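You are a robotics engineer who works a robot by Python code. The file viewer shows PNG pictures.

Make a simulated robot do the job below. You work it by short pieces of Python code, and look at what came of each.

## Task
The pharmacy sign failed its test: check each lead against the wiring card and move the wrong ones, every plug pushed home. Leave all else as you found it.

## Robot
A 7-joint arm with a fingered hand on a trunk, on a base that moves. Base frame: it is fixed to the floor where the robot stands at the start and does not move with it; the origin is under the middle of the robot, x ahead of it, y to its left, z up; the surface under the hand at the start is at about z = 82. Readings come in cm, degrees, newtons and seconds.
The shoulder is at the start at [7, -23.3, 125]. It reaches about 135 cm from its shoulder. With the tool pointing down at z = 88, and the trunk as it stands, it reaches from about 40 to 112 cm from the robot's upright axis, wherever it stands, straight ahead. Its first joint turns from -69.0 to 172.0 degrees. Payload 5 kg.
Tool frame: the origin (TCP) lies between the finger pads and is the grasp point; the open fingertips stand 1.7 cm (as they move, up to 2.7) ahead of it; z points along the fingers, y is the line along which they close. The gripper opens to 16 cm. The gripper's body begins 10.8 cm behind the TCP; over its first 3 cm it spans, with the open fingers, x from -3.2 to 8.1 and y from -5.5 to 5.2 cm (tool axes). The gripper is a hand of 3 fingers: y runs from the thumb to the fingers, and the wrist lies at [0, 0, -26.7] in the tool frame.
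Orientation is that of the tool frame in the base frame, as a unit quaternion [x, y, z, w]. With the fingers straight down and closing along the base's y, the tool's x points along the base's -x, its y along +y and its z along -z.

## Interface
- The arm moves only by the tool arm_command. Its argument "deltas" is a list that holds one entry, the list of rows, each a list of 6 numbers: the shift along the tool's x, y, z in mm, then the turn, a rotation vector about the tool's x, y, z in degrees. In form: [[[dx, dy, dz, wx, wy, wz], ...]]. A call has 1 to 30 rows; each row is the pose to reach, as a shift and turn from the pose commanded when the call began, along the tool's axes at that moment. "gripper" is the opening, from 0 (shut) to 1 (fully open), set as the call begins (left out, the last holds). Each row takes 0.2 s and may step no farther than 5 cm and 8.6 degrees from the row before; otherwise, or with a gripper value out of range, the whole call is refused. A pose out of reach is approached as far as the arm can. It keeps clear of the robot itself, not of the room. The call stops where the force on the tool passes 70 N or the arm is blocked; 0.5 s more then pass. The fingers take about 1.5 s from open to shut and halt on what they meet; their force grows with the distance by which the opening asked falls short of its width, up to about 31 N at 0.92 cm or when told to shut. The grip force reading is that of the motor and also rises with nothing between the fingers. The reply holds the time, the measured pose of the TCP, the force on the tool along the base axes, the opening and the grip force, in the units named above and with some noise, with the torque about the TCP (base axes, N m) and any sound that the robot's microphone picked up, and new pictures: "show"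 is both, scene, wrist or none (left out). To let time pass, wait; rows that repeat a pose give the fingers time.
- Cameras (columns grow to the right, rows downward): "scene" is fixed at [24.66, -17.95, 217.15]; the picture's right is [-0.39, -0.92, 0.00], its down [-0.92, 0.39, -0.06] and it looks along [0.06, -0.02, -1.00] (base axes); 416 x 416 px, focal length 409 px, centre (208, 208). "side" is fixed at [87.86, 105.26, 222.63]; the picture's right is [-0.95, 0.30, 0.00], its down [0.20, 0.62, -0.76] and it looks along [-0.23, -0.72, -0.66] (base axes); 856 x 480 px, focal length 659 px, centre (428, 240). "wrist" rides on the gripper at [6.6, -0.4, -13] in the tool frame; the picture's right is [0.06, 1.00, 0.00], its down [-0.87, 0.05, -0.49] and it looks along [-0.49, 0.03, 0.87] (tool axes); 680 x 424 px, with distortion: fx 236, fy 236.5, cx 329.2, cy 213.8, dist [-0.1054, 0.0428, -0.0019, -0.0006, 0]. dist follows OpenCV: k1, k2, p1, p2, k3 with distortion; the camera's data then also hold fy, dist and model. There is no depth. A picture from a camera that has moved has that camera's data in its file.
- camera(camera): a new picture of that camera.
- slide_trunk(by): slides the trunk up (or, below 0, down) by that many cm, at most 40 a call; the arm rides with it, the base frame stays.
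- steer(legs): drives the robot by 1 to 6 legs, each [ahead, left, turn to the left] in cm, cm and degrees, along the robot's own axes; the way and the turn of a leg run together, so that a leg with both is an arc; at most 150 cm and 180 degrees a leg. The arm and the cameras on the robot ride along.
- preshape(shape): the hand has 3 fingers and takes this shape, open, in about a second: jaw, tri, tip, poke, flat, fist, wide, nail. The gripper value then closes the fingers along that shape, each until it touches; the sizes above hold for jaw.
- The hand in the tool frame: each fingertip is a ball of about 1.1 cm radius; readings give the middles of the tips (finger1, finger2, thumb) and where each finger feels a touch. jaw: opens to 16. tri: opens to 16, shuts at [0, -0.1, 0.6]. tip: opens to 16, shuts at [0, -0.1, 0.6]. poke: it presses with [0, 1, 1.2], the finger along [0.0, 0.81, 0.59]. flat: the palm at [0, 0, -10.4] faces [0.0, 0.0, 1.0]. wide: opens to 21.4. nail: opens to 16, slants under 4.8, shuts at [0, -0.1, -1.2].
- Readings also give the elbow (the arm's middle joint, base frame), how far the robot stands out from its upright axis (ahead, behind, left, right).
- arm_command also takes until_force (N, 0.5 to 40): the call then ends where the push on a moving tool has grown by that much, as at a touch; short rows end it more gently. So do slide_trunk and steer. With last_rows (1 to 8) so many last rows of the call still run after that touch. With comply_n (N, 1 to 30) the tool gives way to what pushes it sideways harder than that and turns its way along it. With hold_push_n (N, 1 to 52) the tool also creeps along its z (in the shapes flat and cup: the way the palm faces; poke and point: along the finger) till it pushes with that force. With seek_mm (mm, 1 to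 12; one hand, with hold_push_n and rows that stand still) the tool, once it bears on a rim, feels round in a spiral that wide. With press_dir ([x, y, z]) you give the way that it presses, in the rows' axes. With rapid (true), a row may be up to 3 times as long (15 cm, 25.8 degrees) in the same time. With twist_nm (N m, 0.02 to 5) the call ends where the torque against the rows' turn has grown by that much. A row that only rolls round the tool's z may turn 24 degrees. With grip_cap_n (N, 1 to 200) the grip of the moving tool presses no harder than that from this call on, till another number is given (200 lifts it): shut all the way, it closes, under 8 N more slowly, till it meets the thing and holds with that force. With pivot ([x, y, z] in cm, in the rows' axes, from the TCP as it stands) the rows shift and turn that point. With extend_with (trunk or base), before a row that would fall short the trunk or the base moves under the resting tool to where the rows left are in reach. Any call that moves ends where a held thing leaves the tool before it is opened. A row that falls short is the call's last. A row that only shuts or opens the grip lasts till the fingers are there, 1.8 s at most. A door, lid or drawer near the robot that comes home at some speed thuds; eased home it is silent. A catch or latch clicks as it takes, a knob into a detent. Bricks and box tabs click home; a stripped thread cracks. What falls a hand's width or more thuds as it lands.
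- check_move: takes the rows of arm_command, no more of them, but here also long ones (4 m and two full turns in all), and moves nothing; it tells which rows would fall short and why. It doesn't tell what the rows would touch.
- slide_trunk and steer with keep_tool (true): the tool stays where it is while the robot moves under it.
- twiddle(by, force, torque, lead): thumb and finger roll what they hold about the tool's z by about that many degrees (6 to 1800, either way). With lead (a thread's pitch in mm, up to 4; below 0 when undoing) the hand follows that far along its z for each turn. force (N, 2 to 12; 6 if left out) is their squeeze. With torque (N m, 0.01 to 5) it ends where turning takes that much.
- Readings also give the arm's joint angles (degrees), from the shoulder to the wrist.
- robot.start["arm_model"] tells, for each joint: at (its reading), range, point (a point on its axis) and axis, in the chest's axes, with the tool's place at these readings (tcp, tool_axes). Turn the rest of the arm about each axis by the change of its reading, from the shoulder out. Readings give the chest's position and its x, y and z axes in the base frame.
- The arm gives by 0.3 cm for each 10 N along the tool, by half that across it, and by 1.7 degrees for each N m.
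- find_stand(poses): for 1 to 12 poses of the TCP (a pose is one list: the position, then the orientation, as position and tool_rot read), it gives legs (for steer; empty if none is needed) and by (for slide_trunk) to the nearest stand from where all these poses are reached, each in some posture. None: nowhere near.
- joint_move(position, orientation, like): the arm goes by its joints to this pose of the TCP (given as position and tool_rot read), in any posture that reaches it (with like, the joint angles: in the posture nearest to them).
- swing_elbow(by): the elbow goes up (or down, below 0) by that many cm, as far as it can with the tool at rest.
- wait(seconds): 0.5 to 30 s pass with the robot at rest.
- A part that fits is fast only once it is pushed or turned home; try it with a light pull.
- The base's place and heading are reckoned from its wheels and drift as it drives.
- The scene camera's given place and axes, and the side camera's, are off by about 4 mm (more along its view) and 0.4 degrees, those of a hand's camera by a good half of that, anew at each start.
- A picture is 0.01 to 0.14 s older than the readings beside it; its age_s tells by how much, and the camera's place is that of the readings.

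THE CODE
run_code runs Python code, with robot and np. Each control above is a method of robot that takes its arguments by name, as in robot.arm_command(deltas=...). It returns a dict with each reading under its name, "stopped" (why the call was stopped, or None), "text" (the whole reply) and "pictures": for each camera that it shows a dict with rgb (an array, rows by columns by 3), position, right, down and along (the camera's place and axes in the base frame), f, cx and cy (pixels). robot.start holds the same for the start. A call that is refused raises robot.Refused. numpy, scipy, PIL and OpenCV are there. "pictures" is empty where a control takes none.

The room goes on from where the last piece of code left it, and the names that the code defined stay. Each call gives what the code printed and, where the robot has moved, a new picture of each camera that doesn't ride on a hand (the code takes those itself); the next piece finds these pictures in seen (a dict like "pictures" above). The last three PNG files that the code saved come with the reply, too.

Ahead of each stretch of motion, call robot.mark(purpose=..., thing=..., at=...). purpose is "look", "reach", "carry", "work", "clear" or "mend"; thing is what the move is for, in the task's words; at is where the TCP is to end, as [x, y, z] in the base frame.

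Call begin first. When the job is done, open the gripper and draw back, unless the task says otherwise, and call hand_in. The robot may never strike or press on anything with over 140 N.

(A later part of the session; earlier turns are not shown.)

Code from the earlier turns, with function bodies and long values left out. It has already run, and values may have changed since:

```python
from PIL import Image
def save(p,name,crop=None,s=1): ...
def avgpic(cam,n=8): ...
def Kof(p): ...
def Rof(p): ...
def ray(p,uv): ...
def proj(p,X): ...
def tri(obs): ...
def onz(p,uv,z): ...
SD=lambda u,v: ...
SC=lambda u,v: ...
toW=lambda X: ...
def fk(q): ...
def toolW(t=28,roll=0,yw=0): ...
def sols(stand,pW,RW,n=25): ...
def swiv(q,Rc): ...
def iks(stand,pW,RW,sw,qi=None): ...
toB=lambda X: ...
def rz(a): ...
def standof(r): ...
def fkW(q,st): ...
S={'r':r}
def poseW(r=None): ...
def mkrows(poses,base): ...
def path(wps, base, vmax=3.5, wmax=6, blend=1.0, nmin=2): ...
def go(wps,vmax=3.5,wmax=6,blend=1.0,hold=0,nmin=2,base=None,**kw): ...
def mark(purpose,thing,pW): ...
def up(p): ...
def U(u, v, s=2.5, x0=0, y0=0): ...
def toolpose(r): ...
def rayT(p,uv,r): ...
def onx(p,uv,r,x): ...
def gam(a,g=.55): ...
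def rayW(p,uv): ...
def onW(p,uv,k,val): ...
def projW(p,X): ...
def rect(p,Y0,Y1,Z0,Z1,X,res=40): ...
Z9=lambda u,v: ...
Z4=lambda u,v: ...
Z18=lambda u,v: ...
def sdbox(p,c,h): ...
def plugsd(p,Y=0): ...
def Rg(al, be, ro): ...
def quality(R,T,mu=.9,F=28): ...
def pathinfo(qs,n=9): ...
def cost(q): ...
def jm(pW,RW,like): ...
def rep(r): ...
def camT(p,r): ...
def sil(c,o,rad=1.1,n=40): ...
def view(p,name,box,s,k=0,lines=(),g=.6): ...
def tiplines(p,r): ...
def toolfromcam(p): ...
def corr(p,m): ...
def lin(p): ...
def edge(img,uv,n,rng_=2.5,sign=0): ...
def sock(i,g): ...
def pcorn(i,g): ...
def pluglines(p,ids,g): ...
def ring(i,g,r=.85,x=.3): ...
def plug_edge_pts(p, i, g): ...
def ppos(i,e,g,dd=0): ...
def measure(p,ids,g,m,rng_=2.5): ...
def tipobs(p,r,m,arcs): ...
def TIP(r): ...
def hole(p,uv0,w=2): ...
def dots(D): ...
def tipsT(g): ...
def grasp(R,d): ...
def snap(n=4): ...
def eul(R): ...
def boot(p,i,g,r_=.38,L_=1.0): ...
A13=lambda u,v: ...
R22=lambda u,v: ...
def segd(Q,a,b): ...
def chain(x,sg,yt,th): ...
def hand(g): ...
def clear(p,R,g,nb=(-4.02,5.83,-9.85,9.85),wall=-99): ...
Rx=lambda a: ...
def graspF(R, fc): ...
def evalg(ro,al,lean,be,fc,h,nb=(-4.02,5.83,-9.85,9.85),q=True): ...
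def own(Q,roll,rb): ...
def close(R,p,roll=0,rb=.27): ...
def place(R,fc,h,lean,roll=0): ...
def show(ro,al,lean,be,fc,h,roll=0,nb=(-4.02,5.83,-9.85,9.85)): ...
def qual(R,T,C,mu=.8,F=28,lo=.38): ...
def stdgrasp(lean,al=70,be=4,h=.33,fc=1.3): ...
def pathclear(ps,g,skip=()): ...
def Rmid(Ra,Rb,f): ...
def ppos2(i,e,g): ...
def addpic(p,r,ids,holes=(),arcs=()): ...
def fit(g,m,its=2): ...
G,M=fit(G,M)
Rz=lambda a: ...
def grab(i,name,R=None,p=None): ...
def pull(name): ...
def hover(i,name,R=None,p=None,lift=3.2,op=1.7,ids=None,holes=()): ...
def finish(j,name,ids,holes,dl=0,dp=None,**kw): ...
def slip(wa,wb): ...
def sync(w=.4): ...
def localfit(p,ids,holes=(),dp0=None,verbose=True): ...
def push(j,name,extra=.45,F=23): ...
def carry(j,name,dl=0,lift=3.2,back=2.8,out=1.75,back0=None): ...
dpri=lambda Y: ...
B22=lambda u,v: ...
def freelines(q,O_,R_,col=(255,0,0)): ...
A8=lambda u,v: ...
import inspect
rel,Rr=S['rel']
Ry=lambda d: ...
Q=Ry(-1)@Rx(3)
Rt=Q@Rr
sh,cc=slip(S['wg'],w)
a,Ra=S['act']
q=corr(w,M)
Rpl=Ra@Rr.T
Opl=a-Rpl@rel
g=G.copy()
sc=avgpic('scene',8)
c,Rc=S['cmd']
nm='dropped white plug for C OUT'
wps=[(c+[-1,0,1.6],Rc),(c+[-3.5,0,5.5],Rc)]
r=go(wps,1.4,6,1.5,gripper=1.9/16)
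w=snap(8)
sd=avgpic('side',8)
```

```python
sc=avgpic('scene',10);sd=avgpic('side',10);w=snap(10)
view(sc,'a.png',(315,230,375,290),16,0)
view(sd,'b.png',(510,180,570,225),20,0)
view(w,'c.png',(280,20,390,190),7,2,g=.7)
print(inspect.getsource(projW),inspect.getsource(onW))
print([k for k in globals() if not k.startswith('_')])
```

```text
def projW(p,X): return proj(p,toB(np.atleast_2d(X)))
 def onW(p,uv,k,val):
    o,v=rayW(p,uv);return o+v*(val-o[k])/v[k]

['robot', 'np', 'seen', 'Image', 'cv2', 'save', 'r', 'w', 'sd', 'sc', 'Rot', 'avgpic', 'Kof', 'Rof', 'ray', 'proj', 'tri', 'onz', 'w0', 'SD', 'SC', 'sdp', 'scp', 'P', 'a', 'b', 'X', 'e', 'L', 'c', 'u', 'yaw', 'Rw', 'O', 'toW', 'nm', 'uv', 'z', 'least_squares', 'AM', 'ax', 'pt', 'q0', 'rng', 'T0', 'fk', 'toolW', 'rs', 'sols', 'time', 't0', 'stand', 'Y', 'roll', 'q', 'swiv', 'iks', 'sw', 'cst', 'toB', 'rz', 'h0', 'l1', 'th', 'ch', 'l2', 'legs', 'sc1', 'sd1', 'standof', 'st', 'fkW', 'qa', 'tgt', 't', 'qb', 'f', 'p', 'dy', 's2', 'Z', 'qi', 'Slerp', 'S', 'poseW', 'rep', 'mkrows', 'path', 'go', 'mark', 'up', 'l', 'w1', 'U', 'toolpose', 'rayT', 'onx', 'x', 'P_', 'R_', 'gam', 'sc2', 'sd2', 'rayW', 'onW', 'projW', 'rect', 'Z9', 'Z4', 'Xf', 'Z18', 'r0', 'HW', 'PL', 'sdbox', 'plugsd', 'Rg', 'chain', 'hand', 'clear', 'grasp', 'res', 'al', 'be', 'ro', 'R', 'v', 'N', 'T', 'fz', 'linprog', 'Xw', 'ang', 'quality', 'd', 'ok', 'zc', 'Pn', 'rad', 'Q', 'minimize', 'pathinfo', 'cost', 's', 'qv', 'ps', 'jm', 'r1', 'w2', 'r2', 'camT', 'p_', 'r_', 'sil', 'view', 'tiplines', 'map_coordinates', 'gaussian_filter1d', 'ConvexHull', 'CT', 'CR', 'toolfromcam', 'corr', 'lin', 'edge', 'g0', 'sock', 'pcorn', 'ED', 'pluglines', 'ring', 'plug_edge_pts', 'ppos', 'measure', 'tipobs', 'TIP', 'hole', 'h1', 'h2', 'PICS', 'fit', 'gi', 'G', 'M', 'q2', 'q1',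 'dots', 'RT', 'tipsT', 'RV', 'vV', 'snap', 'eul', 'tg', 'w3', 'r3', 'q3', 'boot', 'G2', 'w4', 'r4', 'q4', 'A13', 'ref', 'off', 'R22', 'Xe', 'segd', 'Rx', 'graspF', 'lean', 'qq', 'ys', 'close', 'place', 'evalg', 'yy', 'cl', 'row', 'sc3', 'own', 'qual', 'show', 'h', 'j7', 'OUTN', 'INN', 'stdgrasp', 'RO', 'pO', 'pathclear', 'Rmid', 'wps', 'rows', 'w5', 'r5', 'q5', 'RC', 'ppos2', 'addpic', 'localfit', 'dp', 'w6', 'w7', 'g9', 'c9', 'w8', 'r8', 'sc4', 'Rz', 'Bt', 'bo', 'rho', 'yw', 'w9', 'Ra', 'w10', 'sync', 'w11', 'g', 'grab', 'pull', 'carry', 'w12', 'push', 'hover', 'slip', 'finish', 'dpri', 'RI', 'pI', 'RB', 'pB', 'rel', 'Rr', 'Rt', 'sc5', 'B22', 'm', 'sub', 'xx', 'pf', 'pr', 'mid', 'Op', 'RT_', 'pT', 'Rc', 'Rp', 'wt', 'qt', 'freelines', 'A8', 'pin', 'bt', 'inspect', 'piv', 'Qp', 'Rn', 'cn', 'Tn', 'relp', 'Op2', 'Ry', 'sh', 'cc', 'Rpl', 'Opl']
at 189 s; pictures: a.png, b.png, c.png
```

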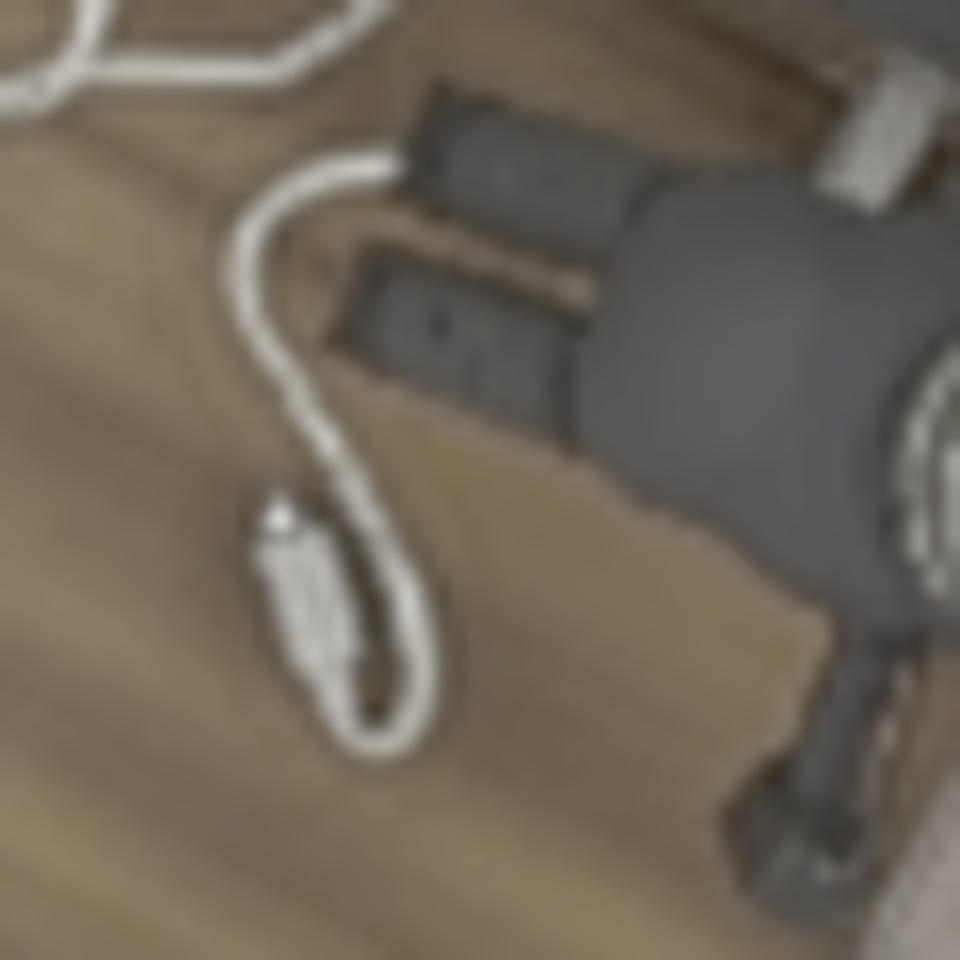

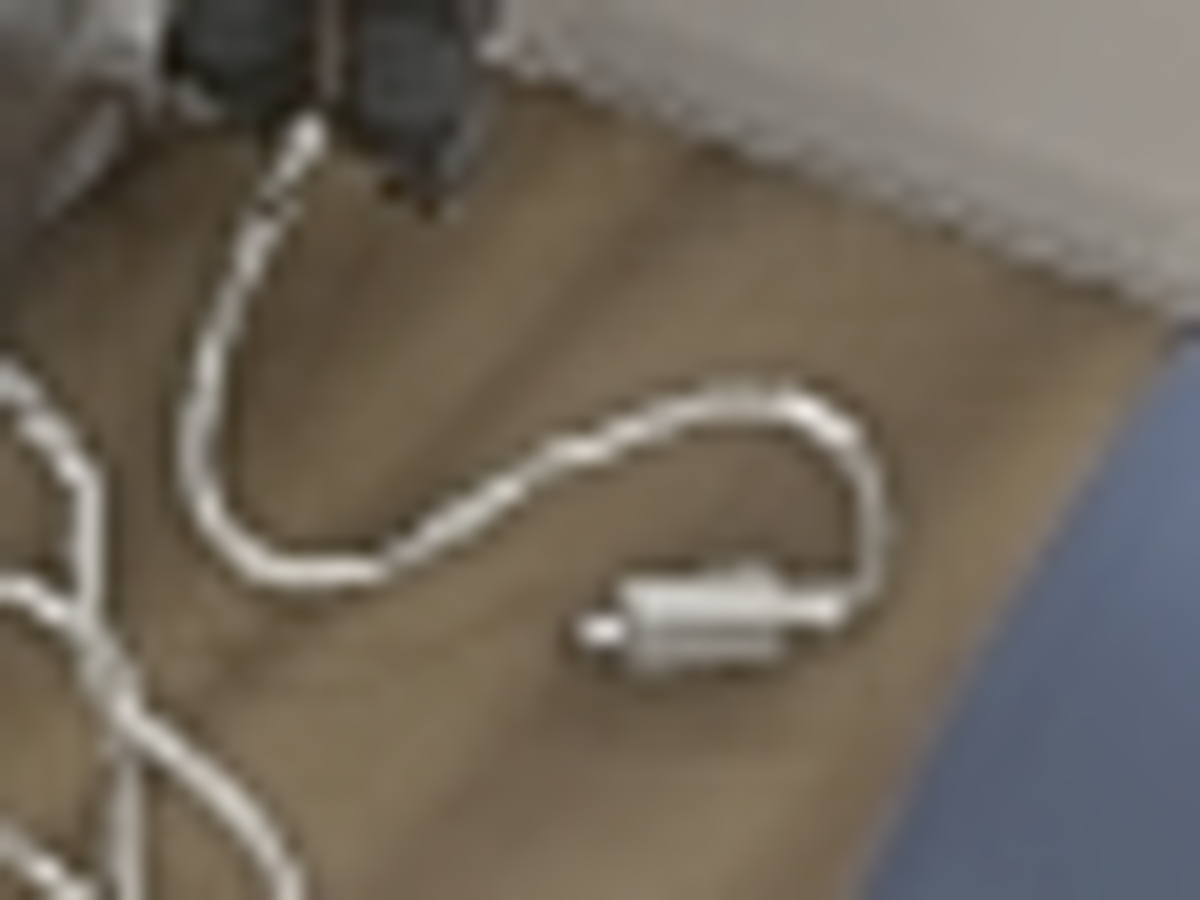

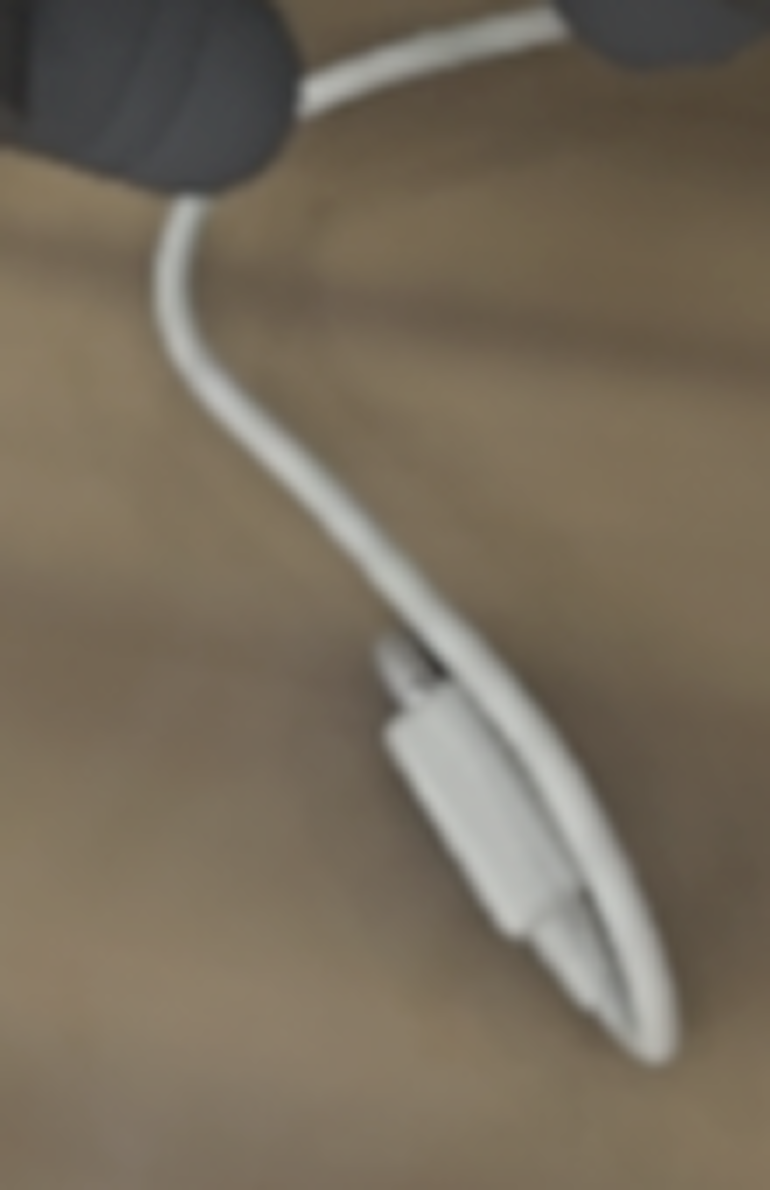

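```python
q=corr(w,M)
def wpx(x,y): return np.array([390-(x+.5)/7-.5,190-(y+.5)/7-.5])
def spx(x,y): return np.array([510+(x+.5)/20-.5,180+(y+.5)/20-.5])
def cpx(x,y): return np.array([315+(x+.5)/16-.5,230+(y+.5)/16-.5])
pinw=onW(q,wpx(388,640),2,82.88);btw=onW(q,wpx(612,1005),2,82.88)
print('wrist pin',pinw.round(2),'boot',btw.round(2),np.linalg.norm(pinw-btw),np.degrees(np.arctan2(*(pinw-btw)[[1,0]])))
for nm_,cam,f,a_,b_ in(('side',sd,spx,(582,630),(848,606)),('scene',sc,cpx,(277,505),(345,725))):
    A=onW(cam,f(*a_),2,82.88);B=onW(cam,f(*b_),2,82.88);print(nm_,A.round(2),B.round(2),np.linalg.norm(A-B),np.degrees(np.arctan2(*(A-B)[[1,0]])))
cw=[(612,1005),(640,1042),(660,1045),(660,1000),(635,920),(585,820),(520,720),(440,630),(330,510),(220,400),(180,335),(172,270),(188,205),(305,97),(430,52),(555,22)]
cs=[(848,606),(872,575),(876,520),(860,460),(820,418),(760,402),(690,412),(610,440),(530,475),(450,525),(380,570),(290,572),(235,545),(200,490),(197,420),(215,340),(255,250),(308,135)]
cc_=[(345,725),(375,748),(410,725),(425,670),(405,595),(370,520),(325,440),(275,365),(243,290),(250,225),(300,180),(390,165)]
offs=projW(sd,(pinw+btw)/2)[0]-(spx(582,630)+spx(848,606))/2;offc=projW(sc,(pinw+btw)/2)[0]-(cpx(277,505)+cpx(345,725))/2
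print(offs,offc)
def dpoly(p,L):
    a,b=L[:-1],L[1:];t=np.clip(((p-a)*(b-a)).sum(1)/((b-a)**2).sum(1),0,1);return np.linalg.norm(a+(b-a)*t[:,None]-p,axis=1).min()
Ls=np.array([spx(*p) for p in cs])+offs;Lc=np.array([cpx(*p) for p in cc_])+offc
d_=(pinw-btw);ywn=np.degrees(np.arctan2(d_[1],d_[0]));Rn_=Rz(ywn);On=btw+Rn_@[4.1,0,0]
CAB=[]
for p in cw:
    zs=np.arange(82.4,90,.05);X=np.array([onW(q,wpx(*p),2,z) for z in zs])
    e1=np.array([dpoly(u,Ls) for u in projW(sd,X)]);e2=np.array([dpoly(u,Lc) for u in projW(sc,X)])
    k=np.argmin(e1**2+e2**2);CAB.append(X[k]);print(p,X[k].round(1),((X[k]-On)@Rn_).round(1),e1[k].round(1),e2[k].round(1))
```

```text
wrist pin [-11.21 -62.96  82.88] boot [-14.67 -66.16  82.88] 4.711665519691478 42.66927058594242
side [-12.15 -63.46  82.88] [-15.61 -66.59  82.88] 4.67129933415801 42.14922312669529
scene [-10.83 -62.33  82.88] [-14.1  -65.62  82.88] 4.640017902094415 45.15503280496989
[-3.09770545 -0.2203575 ] [0.91626614 2.13350231]
(612, 1005) [-14.5 -66.1  85.9] [-3.9 -0.1  3.1] 0.0 0.1
(640, 1042) [-14.9 -66.4  84.5] [-4.4 -0.1  1.6] 0.1 0.3
(660, 1045) [-14.9 -66.7  83.9] [-4.6 -0.2  1. ] 0.4 0.5
(660, 1000) [-14.6 -66.7  82.6] [-4.4 -0.5 -0.3] 0.0 0.2
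(635, 920) [-13.8 -66.2  86.2] [-3.5 -0.7  3.4] 0.1 0.3
(585, 820) [-13.  -65.7  86.8] [-2.5 -0.8  3.9] 0.1 0.1
(520, 720) [-12.2 -64.9  86.8] [-1.4 -0.8  4. ] 0.1 0.1
(440, 630) [-11.4 -64.   86.7] [-0.2 -0.6  3.9] 0.1 0.2
(330, 510) [-10.3 -62.5  86.3] [ 1.6 -0.3  3.4] 0.1 0.3
(220, 400) [ -9.1 -60.8  85.4] [3.6 0.2 2.5] 0.1 0.2
(180, 335) [ -8.3 -60.   84.8] [4.8 0.2 2. ] 0.0 0.2
(172, 270) [ -7.4 -59.6  84.6] [ 5.7 -0.1  1.8] 0.1 0.2
(188, 205) [ -6.5 -59.6  84.5] [ 6.4 -0.7  1.7] 0.3 0.5
(305, 97) [ -4.7 -60.8  84.5] [ 6.8 -2.8  1.7] 0.3 0.3
(430, 52) [ -3.6 -62.4  83.9] [ 6.6 -4.8  1.1] 1.3 3.6
(555, 22) [ -2.4 -64.   83. ] [ 6.4 -6.7  0.1] 2.2 8.8
at 189 s; pictures: none, as the robot has not moved
```

```python
print(On,ywn)
RVn=np.array([[-1,0,0],[0,1,0],[0,0,-1.]])
Rh=Rz(ywn)@RVn
ph=On+Rn_@np.array([-2.5,3.6,6.0])
nm='dropped white plug for C OUT'
mark('mend',nm,ph)
r=rep(robot.preshape(shape='nail'))
c,Rc=S['cmd']
wps=[((c+ph)/2+[0,0,1.5],Rmid(Rc,Rh,.55)),(ph,Rh)]
ps=path(wps,S['cmd'],2.2,6.5,3)
print(len(ps),robot.check_move(deltas=[np.round(mkrows(ps,S['cmd']),3).tolist()])['text'])
r=go(wps,2.2,6.5,3,gripper=2.8/16)
w=snap(8);sync();q=corr(w,M)
view(w,'c.png',(0,0,680,424),2,2)
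view(w,'b.png',(180,90,460,290),5,2,freelines(q,On,Rn_))
sd=avgpic('side',8);view(sd,'a.png',(490,140,610,250),9,0)
```

```text
[-11.65702552 -63.37711026  82.88      ] 42.66927058594242
t 189.4 stop None p [ -6.26 -63.62  93.06] al/be/ro [  83.9   59.1 -126.7] F [0.2 0.1 0.4] M [0.04 0.   0.  ] open 15.86 grip 0.1 elb [-48. -58. 144.] q [84, 38, -108, 64, -66, 10, -7] tips [[1.51, 8.79, 0.72], [-1.52, 8.87, 0.68], [0.0, -8.84, 0.62]]
8 every row is in reach
fingertips at the last pose, as now bent (base frame): [[-2.9, -38.8, 88.2], [0.0, -39.3, 88.2], [-4.2, -56.5, 88.3]]
code75:12: UserWarning: Gimbal lock detected. Setting third angle to zero since it is not possible to uniquely determine all angles.
  r=go(wps,2.2,6.5,3,gripper=2.8/16)
t 191.5 stop None p [-16.04 -62.5   88.87] al/be/ro [ 90.    0.  137.3] F [ 0.  -0.1  0. ] M [ 0.   -0.01  0.02] open 4.32 grip 0.0 elb [-54. -61. 146.] q [87, 44, -117, 79, -61, 2, -36] tips [[1.52, 2.6, -1.2], [-1.52, 2.64, -1.19], [0.01, -3.53, -1.26]]
   act-cmd [-0.13  0.04 -0.09] [-0.1  0.   0.1]
at 192 s; pictures: scene, side, c.png, b.png, a.png
```

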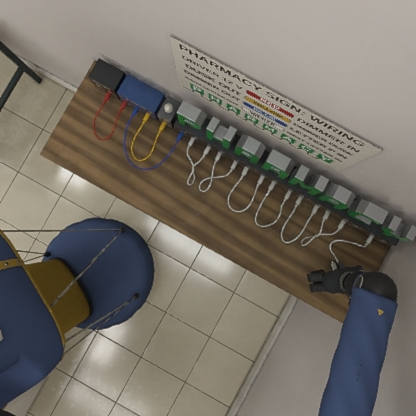

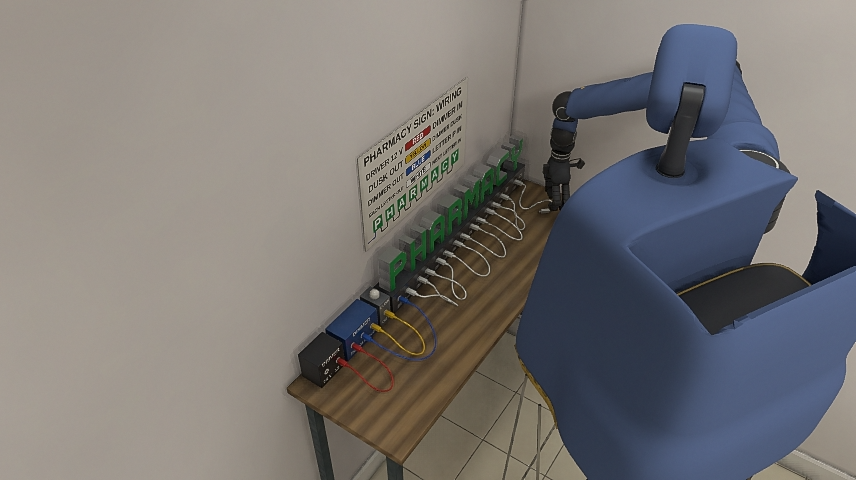

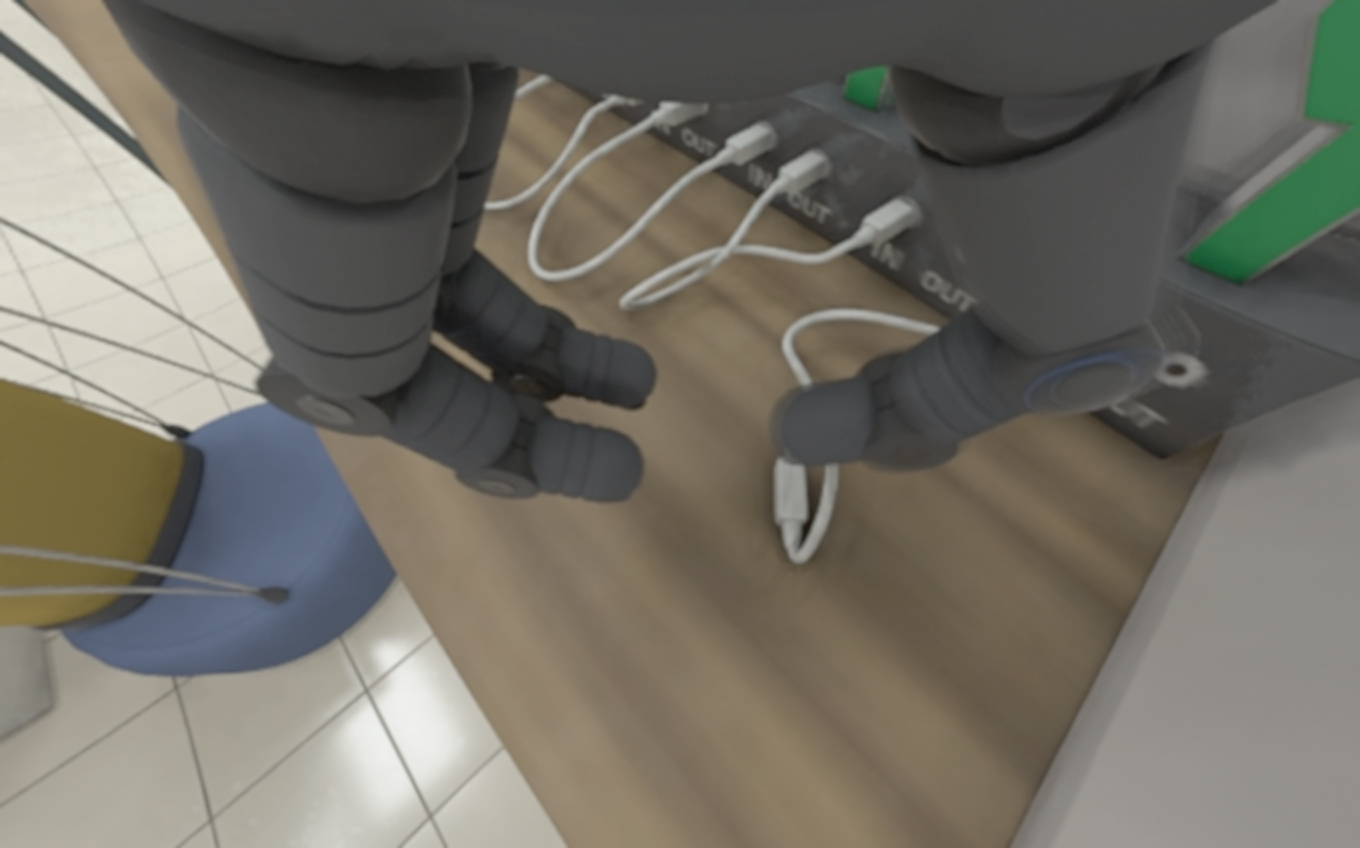

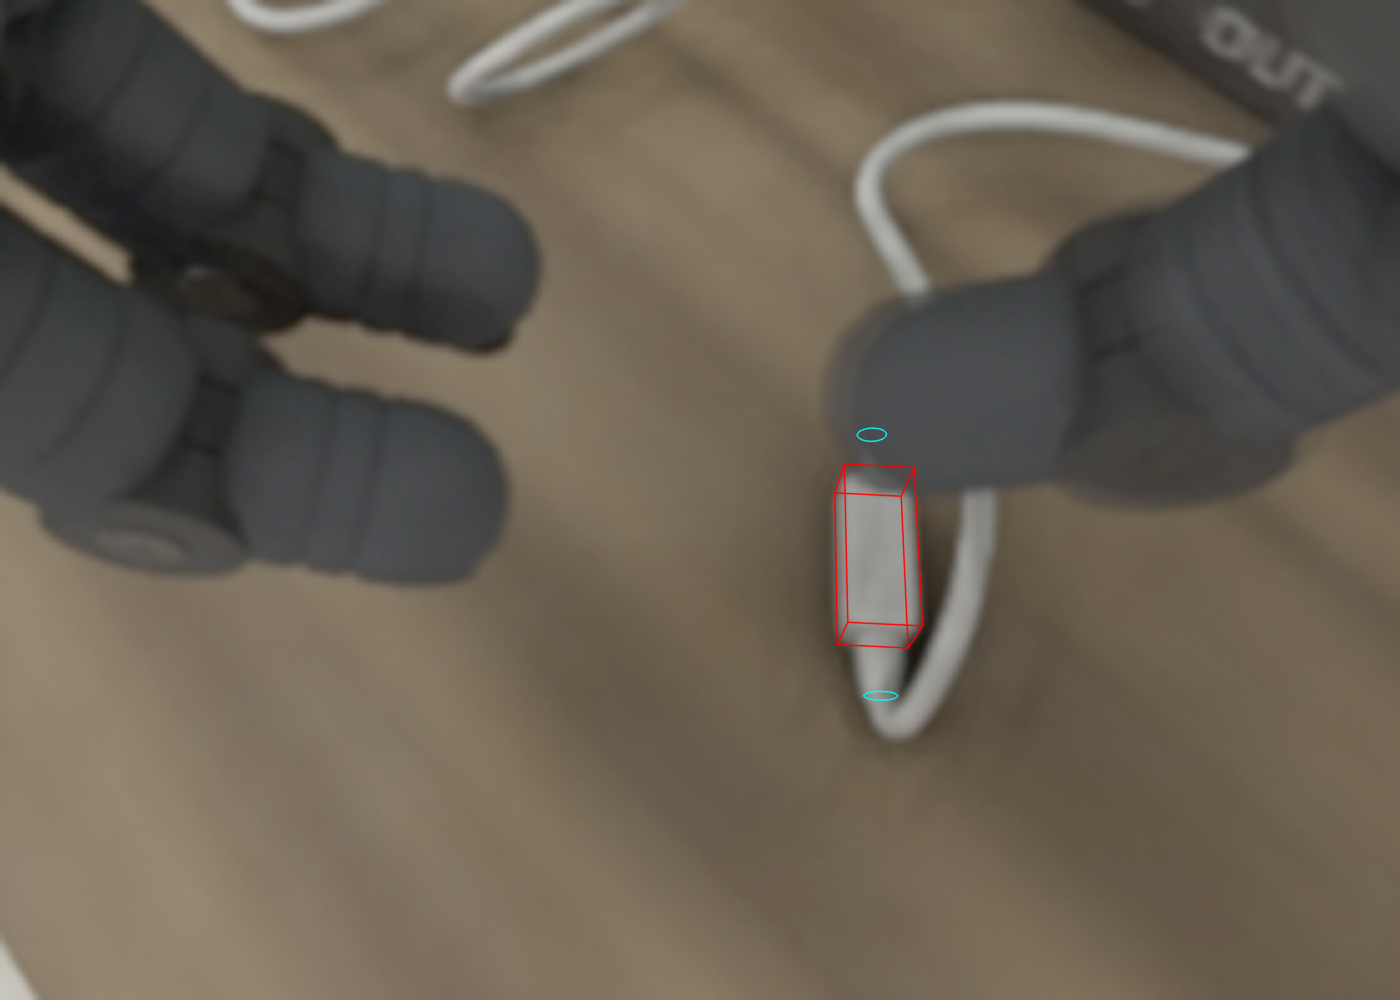

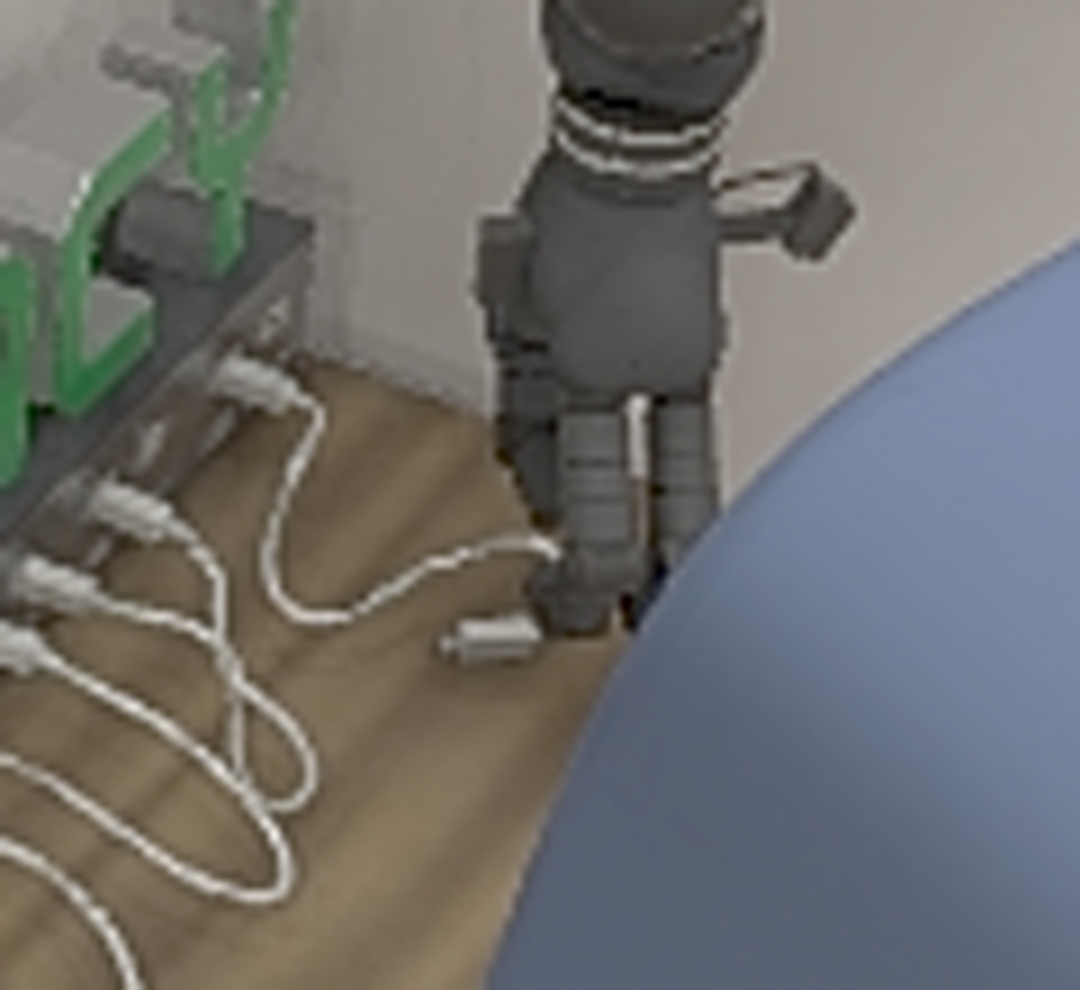

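```python
w=snap(10);q=corr(w,M)
a,Ra=S['act']
def tl(P_,r_,col): 
    X=np.array(P_)@Ra.T+a;o=toW(q['position']);v=(X-o)/np.linalg.norm(X-o);e1=np.cross(v,[1,0,0]);e1/=np.linalg.norm(e1);e2=np.cross(v,e1);t=np.linspace(0,2*np.pi,40)[:,None]
    return (projW(q,X+r_*(np.cos(t)*e1+np.sin(t)*e2)),col)
L=[tl([1.5,2.62,-1.2],1.0,(0,255,0)),tl([-1.5,2.62,-1.2],1.0,(0,255,0)),tl([0,-2.75,-1.25],1.15,(0,255,0))]
L+=[tl([1.5+1,5.1,-2.0],.1,(255,255,0)),tl([1.5+1.2,8.3,-5.3],.1,(255,255,0)),tl([1.2,-5.1,-2.0],.1,(255,255,0))]
view(w,'b.png',(180,110,560,290),4,2,L,g=.45)
view(w,'a.png',(240,150,420,260),8,2,g=.4)
print(r['text'])
```

```text
time: 191.5
position: [-2.8, -47.72, 88.87]
tool_rot: [0.077, 0.997, 0.0, 0.0]
contact_force: [-0.1, -0.1, 0.0]
moment: [-0.01, -0.01, 0.02]
opening: 4.32
grip_force: 0.0
shape: nail
fingertips: [[1.52, 2.6, -1.2], [-1.52, 2.64, -1.19], [0.01, -3.53, -1.26]]
joint angles: [86.7, 44.4, -116.8, 79.2, -60.9, 2.4, -35.9]
elbow: [-24.93, -17.22, 146.15]
joints allow a turn about the tool's z of: [220.0, -140.0]
trunk travel left (down, up): [-89.0, 5.0]
robot x, y, heading: [26.47, 41.03, -80.7]
stands out: [92.6, 28.0, 28.0, 70.6]
chest position: [26.16, 40.25, 150.17]
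chest axes: [[0.1583, -0.9874, -0.0048], [0.9874, 0.1582, 0.005], [-0.0042, -0.0055, 1.0]]
at 192 s; pictures: b.png, a.png
```

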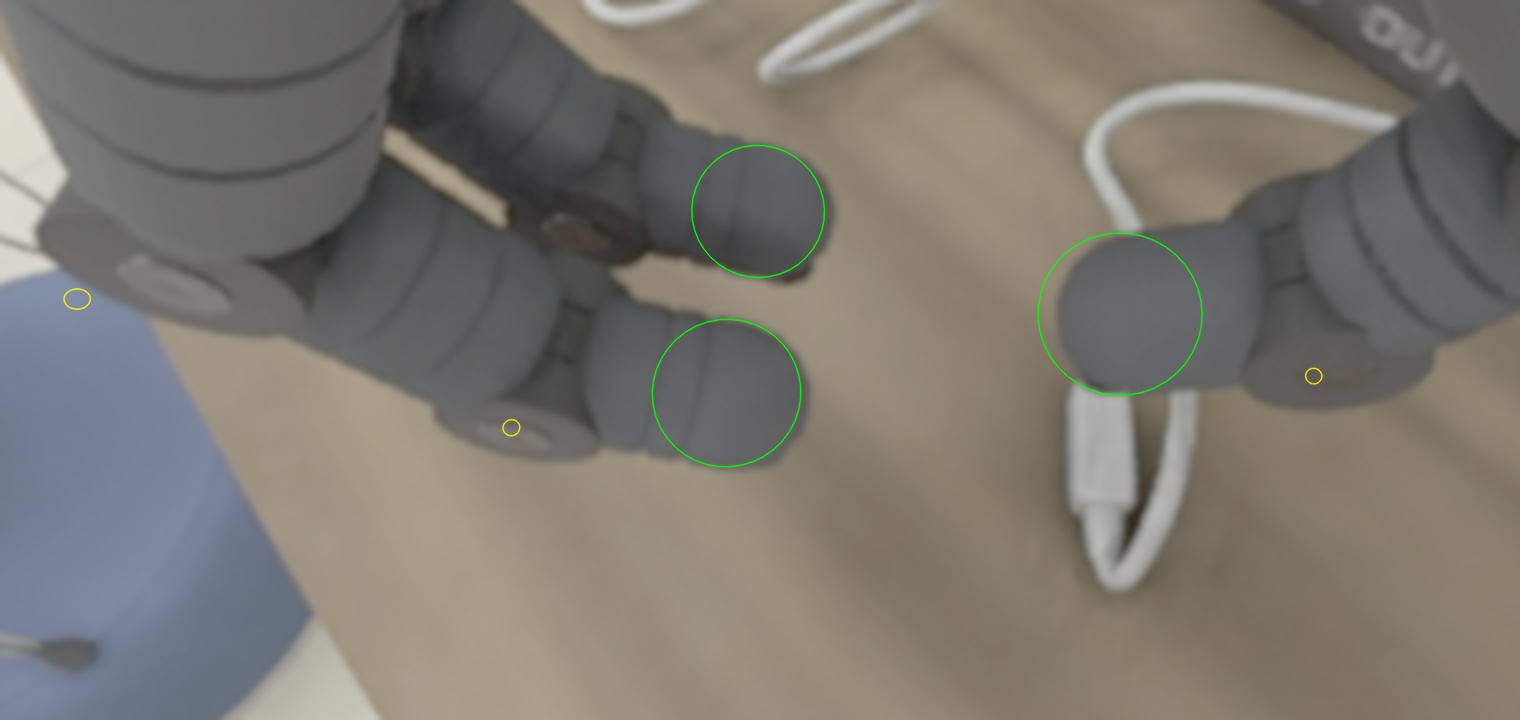

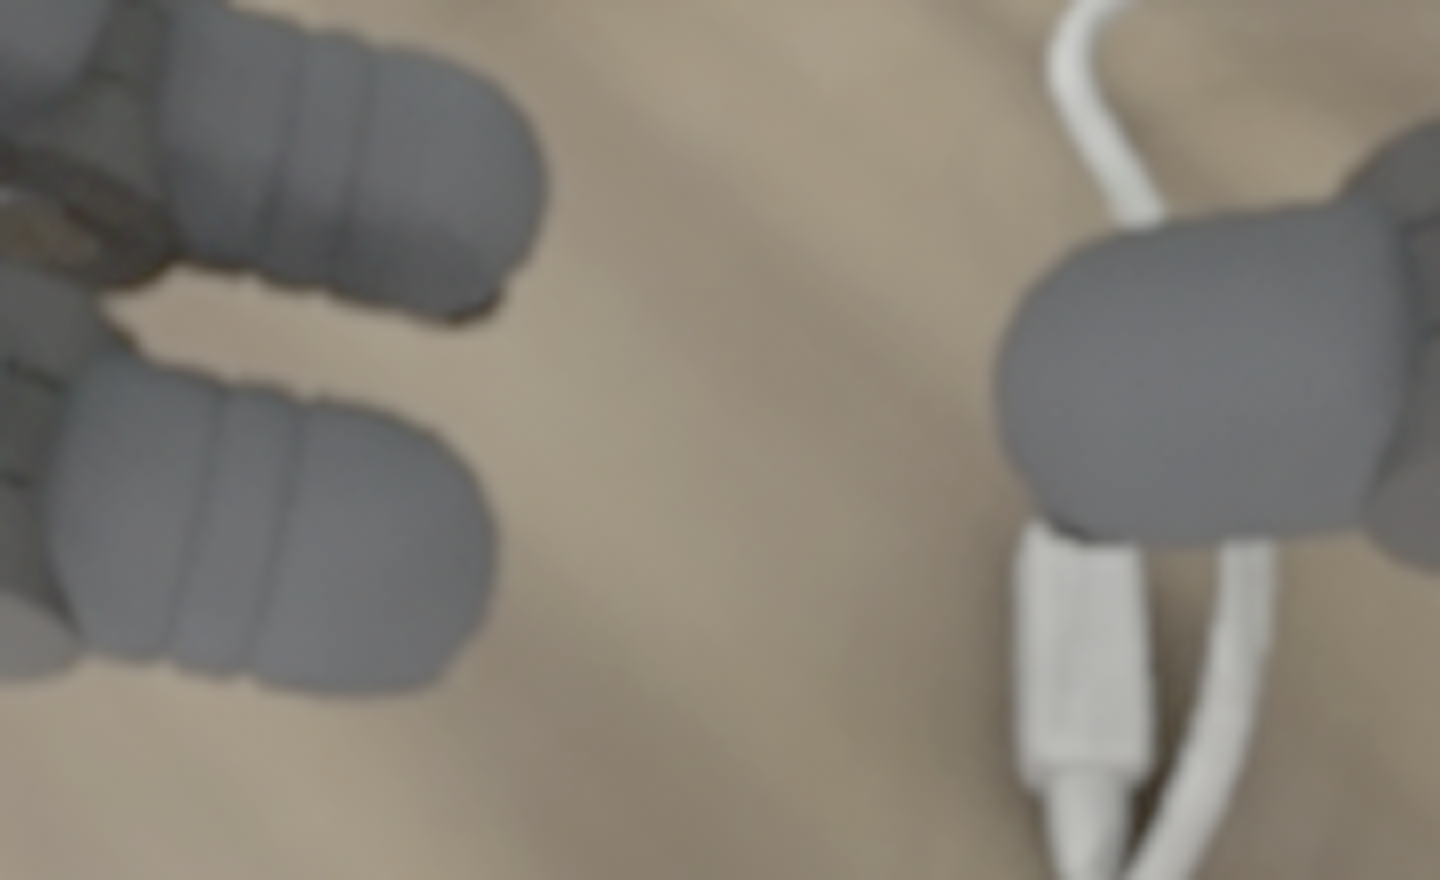

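```python
for n in ('r0','r1','r2','r3','r4','r5','r8'):
    x=globals()[n]
    try: print(n,x['time'],x['shape'],x['opening'],x['fingertips'])
    except Exception as e: print(n,type(x))
def chainN(x,sg,yt,th):
    tip=np.array([x,sg*yt,-1.22]);dip=np.array([x,sg*(yt+(2.2 if th else 2.5)),-1.95]);pip=np.array([x,sg*(yt+(5.0 if th else 5.5)),-5.3]);b=np.array([x,sg*4,-10.8])
    s=np.linspace(0,1,8)[:,None];r_=1.2 if th else 1.05
    return np.r_[tip+(dip-tip)*s,dip+(pip-dip)*s,pip+(b-pip)*s],np.r_[np.full(8,r_),np.linspace(r_+.05,r_+.25,8),np.full(8,r_+.3)]
chainT=chain;chain=chainN
for ro in (0,4,8,12,16):
    Q=Rx(ro);p=Q@np.array([-2.6,0,-.7])
    print(ro,pathclear([(sock(13,G)+p+[-dx,0,0],Q@RVn) for dx in (0,.6)],.8,skip=(13,)).round(2).tolist())
chain=chainT
ims=[gam(globals()[n]['rgb'],.6)[::-1,::-1] for n in ('w0','w1','w2','w3')]
Image.fromarray(np.vstack([np.hstack(ims[:2]),np.hstack(ims[2:])])).save('a.png')
```

```text
r0 0.0 jaw 15.99 [[1.52, 8.99, 0.66], [-1.5, 9.07, 0.7], [0.03, -9.18, 0.52]]
r1 16.6 tip 3.2 [[1.49, 2.67, 0.63], [-1.48, 2.74, 0.59], [-0.01, -2.83, 0.5]]
r2 25.6 tip 3.2 [[1.49, 2.67, 0.63], [-1.48, 2.74, 0.59], [-0.01, -2.83, 0.5]]
r3 31.3 tip 2.1 [[1.53, 2.02, 0.57], [-1.55, 2.22, 0.54], [0.0, -2.14, 0.54]]
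r4 32.8 tip 2.07 [[1.53, 2.02, 0.57], [-1.55, 2.22, 0.54], [-0.06, -2.09, 0.4]]
r5 37.3 tip 1.79 [[1.47, 1.86, 0.64], [-1.53, 1.89, 0.67], [-0.02, -1.98, 0.54]]
r8 41.7 tip 0.41 [[1.54, 1.11, 0.61], [-1.49, 1.28, 0.69], [-0.02, -1.54, 0.44]]
0 [[3.7, 0.01, -0.6, -0.26, 7.02], [3.7, 0.6, -0.6, -0.08, 7.02]]
4 [[3.59, 0.03, -0.36, 0.01, 6.71], [3.59, 0.63, -0.36, 0.17, 6.71]]
8 [[3.47, 0.06, -0.33, 0.11, 6.02], [3.47, 0.66, -0.31, 0.08, 6.02]]
12 [[3.35, 0.06, -0.68, -0.23, 4.23], [3.35, 0.66, -0.64, -0.26, 4.23]]
16 [[3.23, 0.08, -1.02, -0.54, 2.47], [3.23, 0.68, -0.95, -0.57, 2.47]]
at 192 s; pictures: a.png
```

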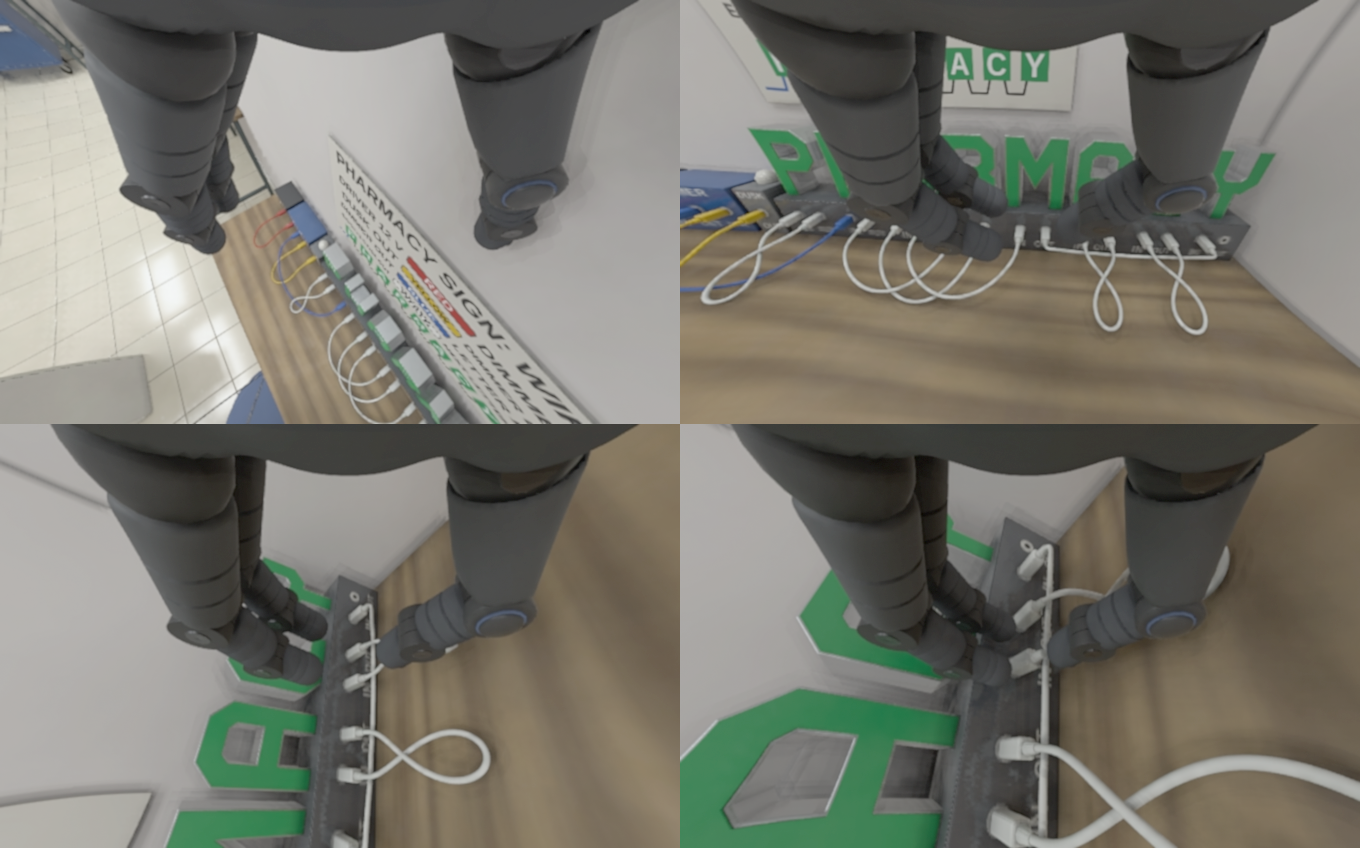

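```python
ph=On+Rn_@np.array([-2.5,4.2,6.3])
mark('mend',nm,ph)
r=rep(robot.preshape(shape='jaw'))
c,Rc=S['cmd']
r=go([(c+[0,0,1.0],Rh),(ph,Rh)],.35,6,1,nmin=7,gripper=2.5/16)
w=snap(8);sync();q=corr(w,M);a,Ra=S['act']
T=np.array(r['fingertips'])
L=[tl(T[0],1.05,(0,255,0)),tl(T[1],1.05,(0,255,0)),tl(T[2],1.2,(0,255,0))]
Pn,rad=hand(r['opening'])
L+=[tl(Pn[i]+[1.05,0,0],.12,(255,255,0)) for i in (8,16,32,40,56,64)]
view(w,'c.png',(0,0,680,424),2,2)
view(w,'b.png',(180,110,560,290),4,2,L+freelines(q,On,Rn_),g=.45)
```

```text
solution.py:74: UserWarning: Gimbal lock detected. Setting third angle to zero since it is not possible to uniquely determine all angles.
t 192.6 stop None p [-16.04 -62.47  88.83] al/be/ro [ 90.    0.  137.4] F [-1.3 -0.  -0.8] M [-0.01 -0.    0.01] open 15.32 grip 0.0 elb [-54. -61. 146.] q [87, 44, -117, 79, -61, 2, -36] tips [[1.53, 8.97, 0.68], [-1.5, 8.8, 0.74], [0.03, -8.74, 0.56]]
code78:5: UserWarning: Gimbal lock detected. Setting third angle to zero since it is not possible to uniquely determine all angles.
  r=go([(c+[0,0,1.0],Rh),(ph,Rh)],.35,6,1,nmin=7,gripper=2.5/16)
t 194.7 stop None p [-16.47 -62.14  89.16] al/be/ro [ 90.    0.  137.4] F [ 0.3  0.2 -0.1] M [ 0.02 -0.01  0.01] open 3.99 grip 0.0 elb [-54. -61. 146.] q [87, 45, -116, 80, -61, 2, -35] tips [[1.51, 2.51, 0.62], [-1.55, 2.52, 0.69], [-0.01, -3.87, 0.54]]
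   act-cmd [-0.11  0.14  0.04] [-0.  0. -0.]
at 195 s; pictures: scene, side, c.png, b.png
```

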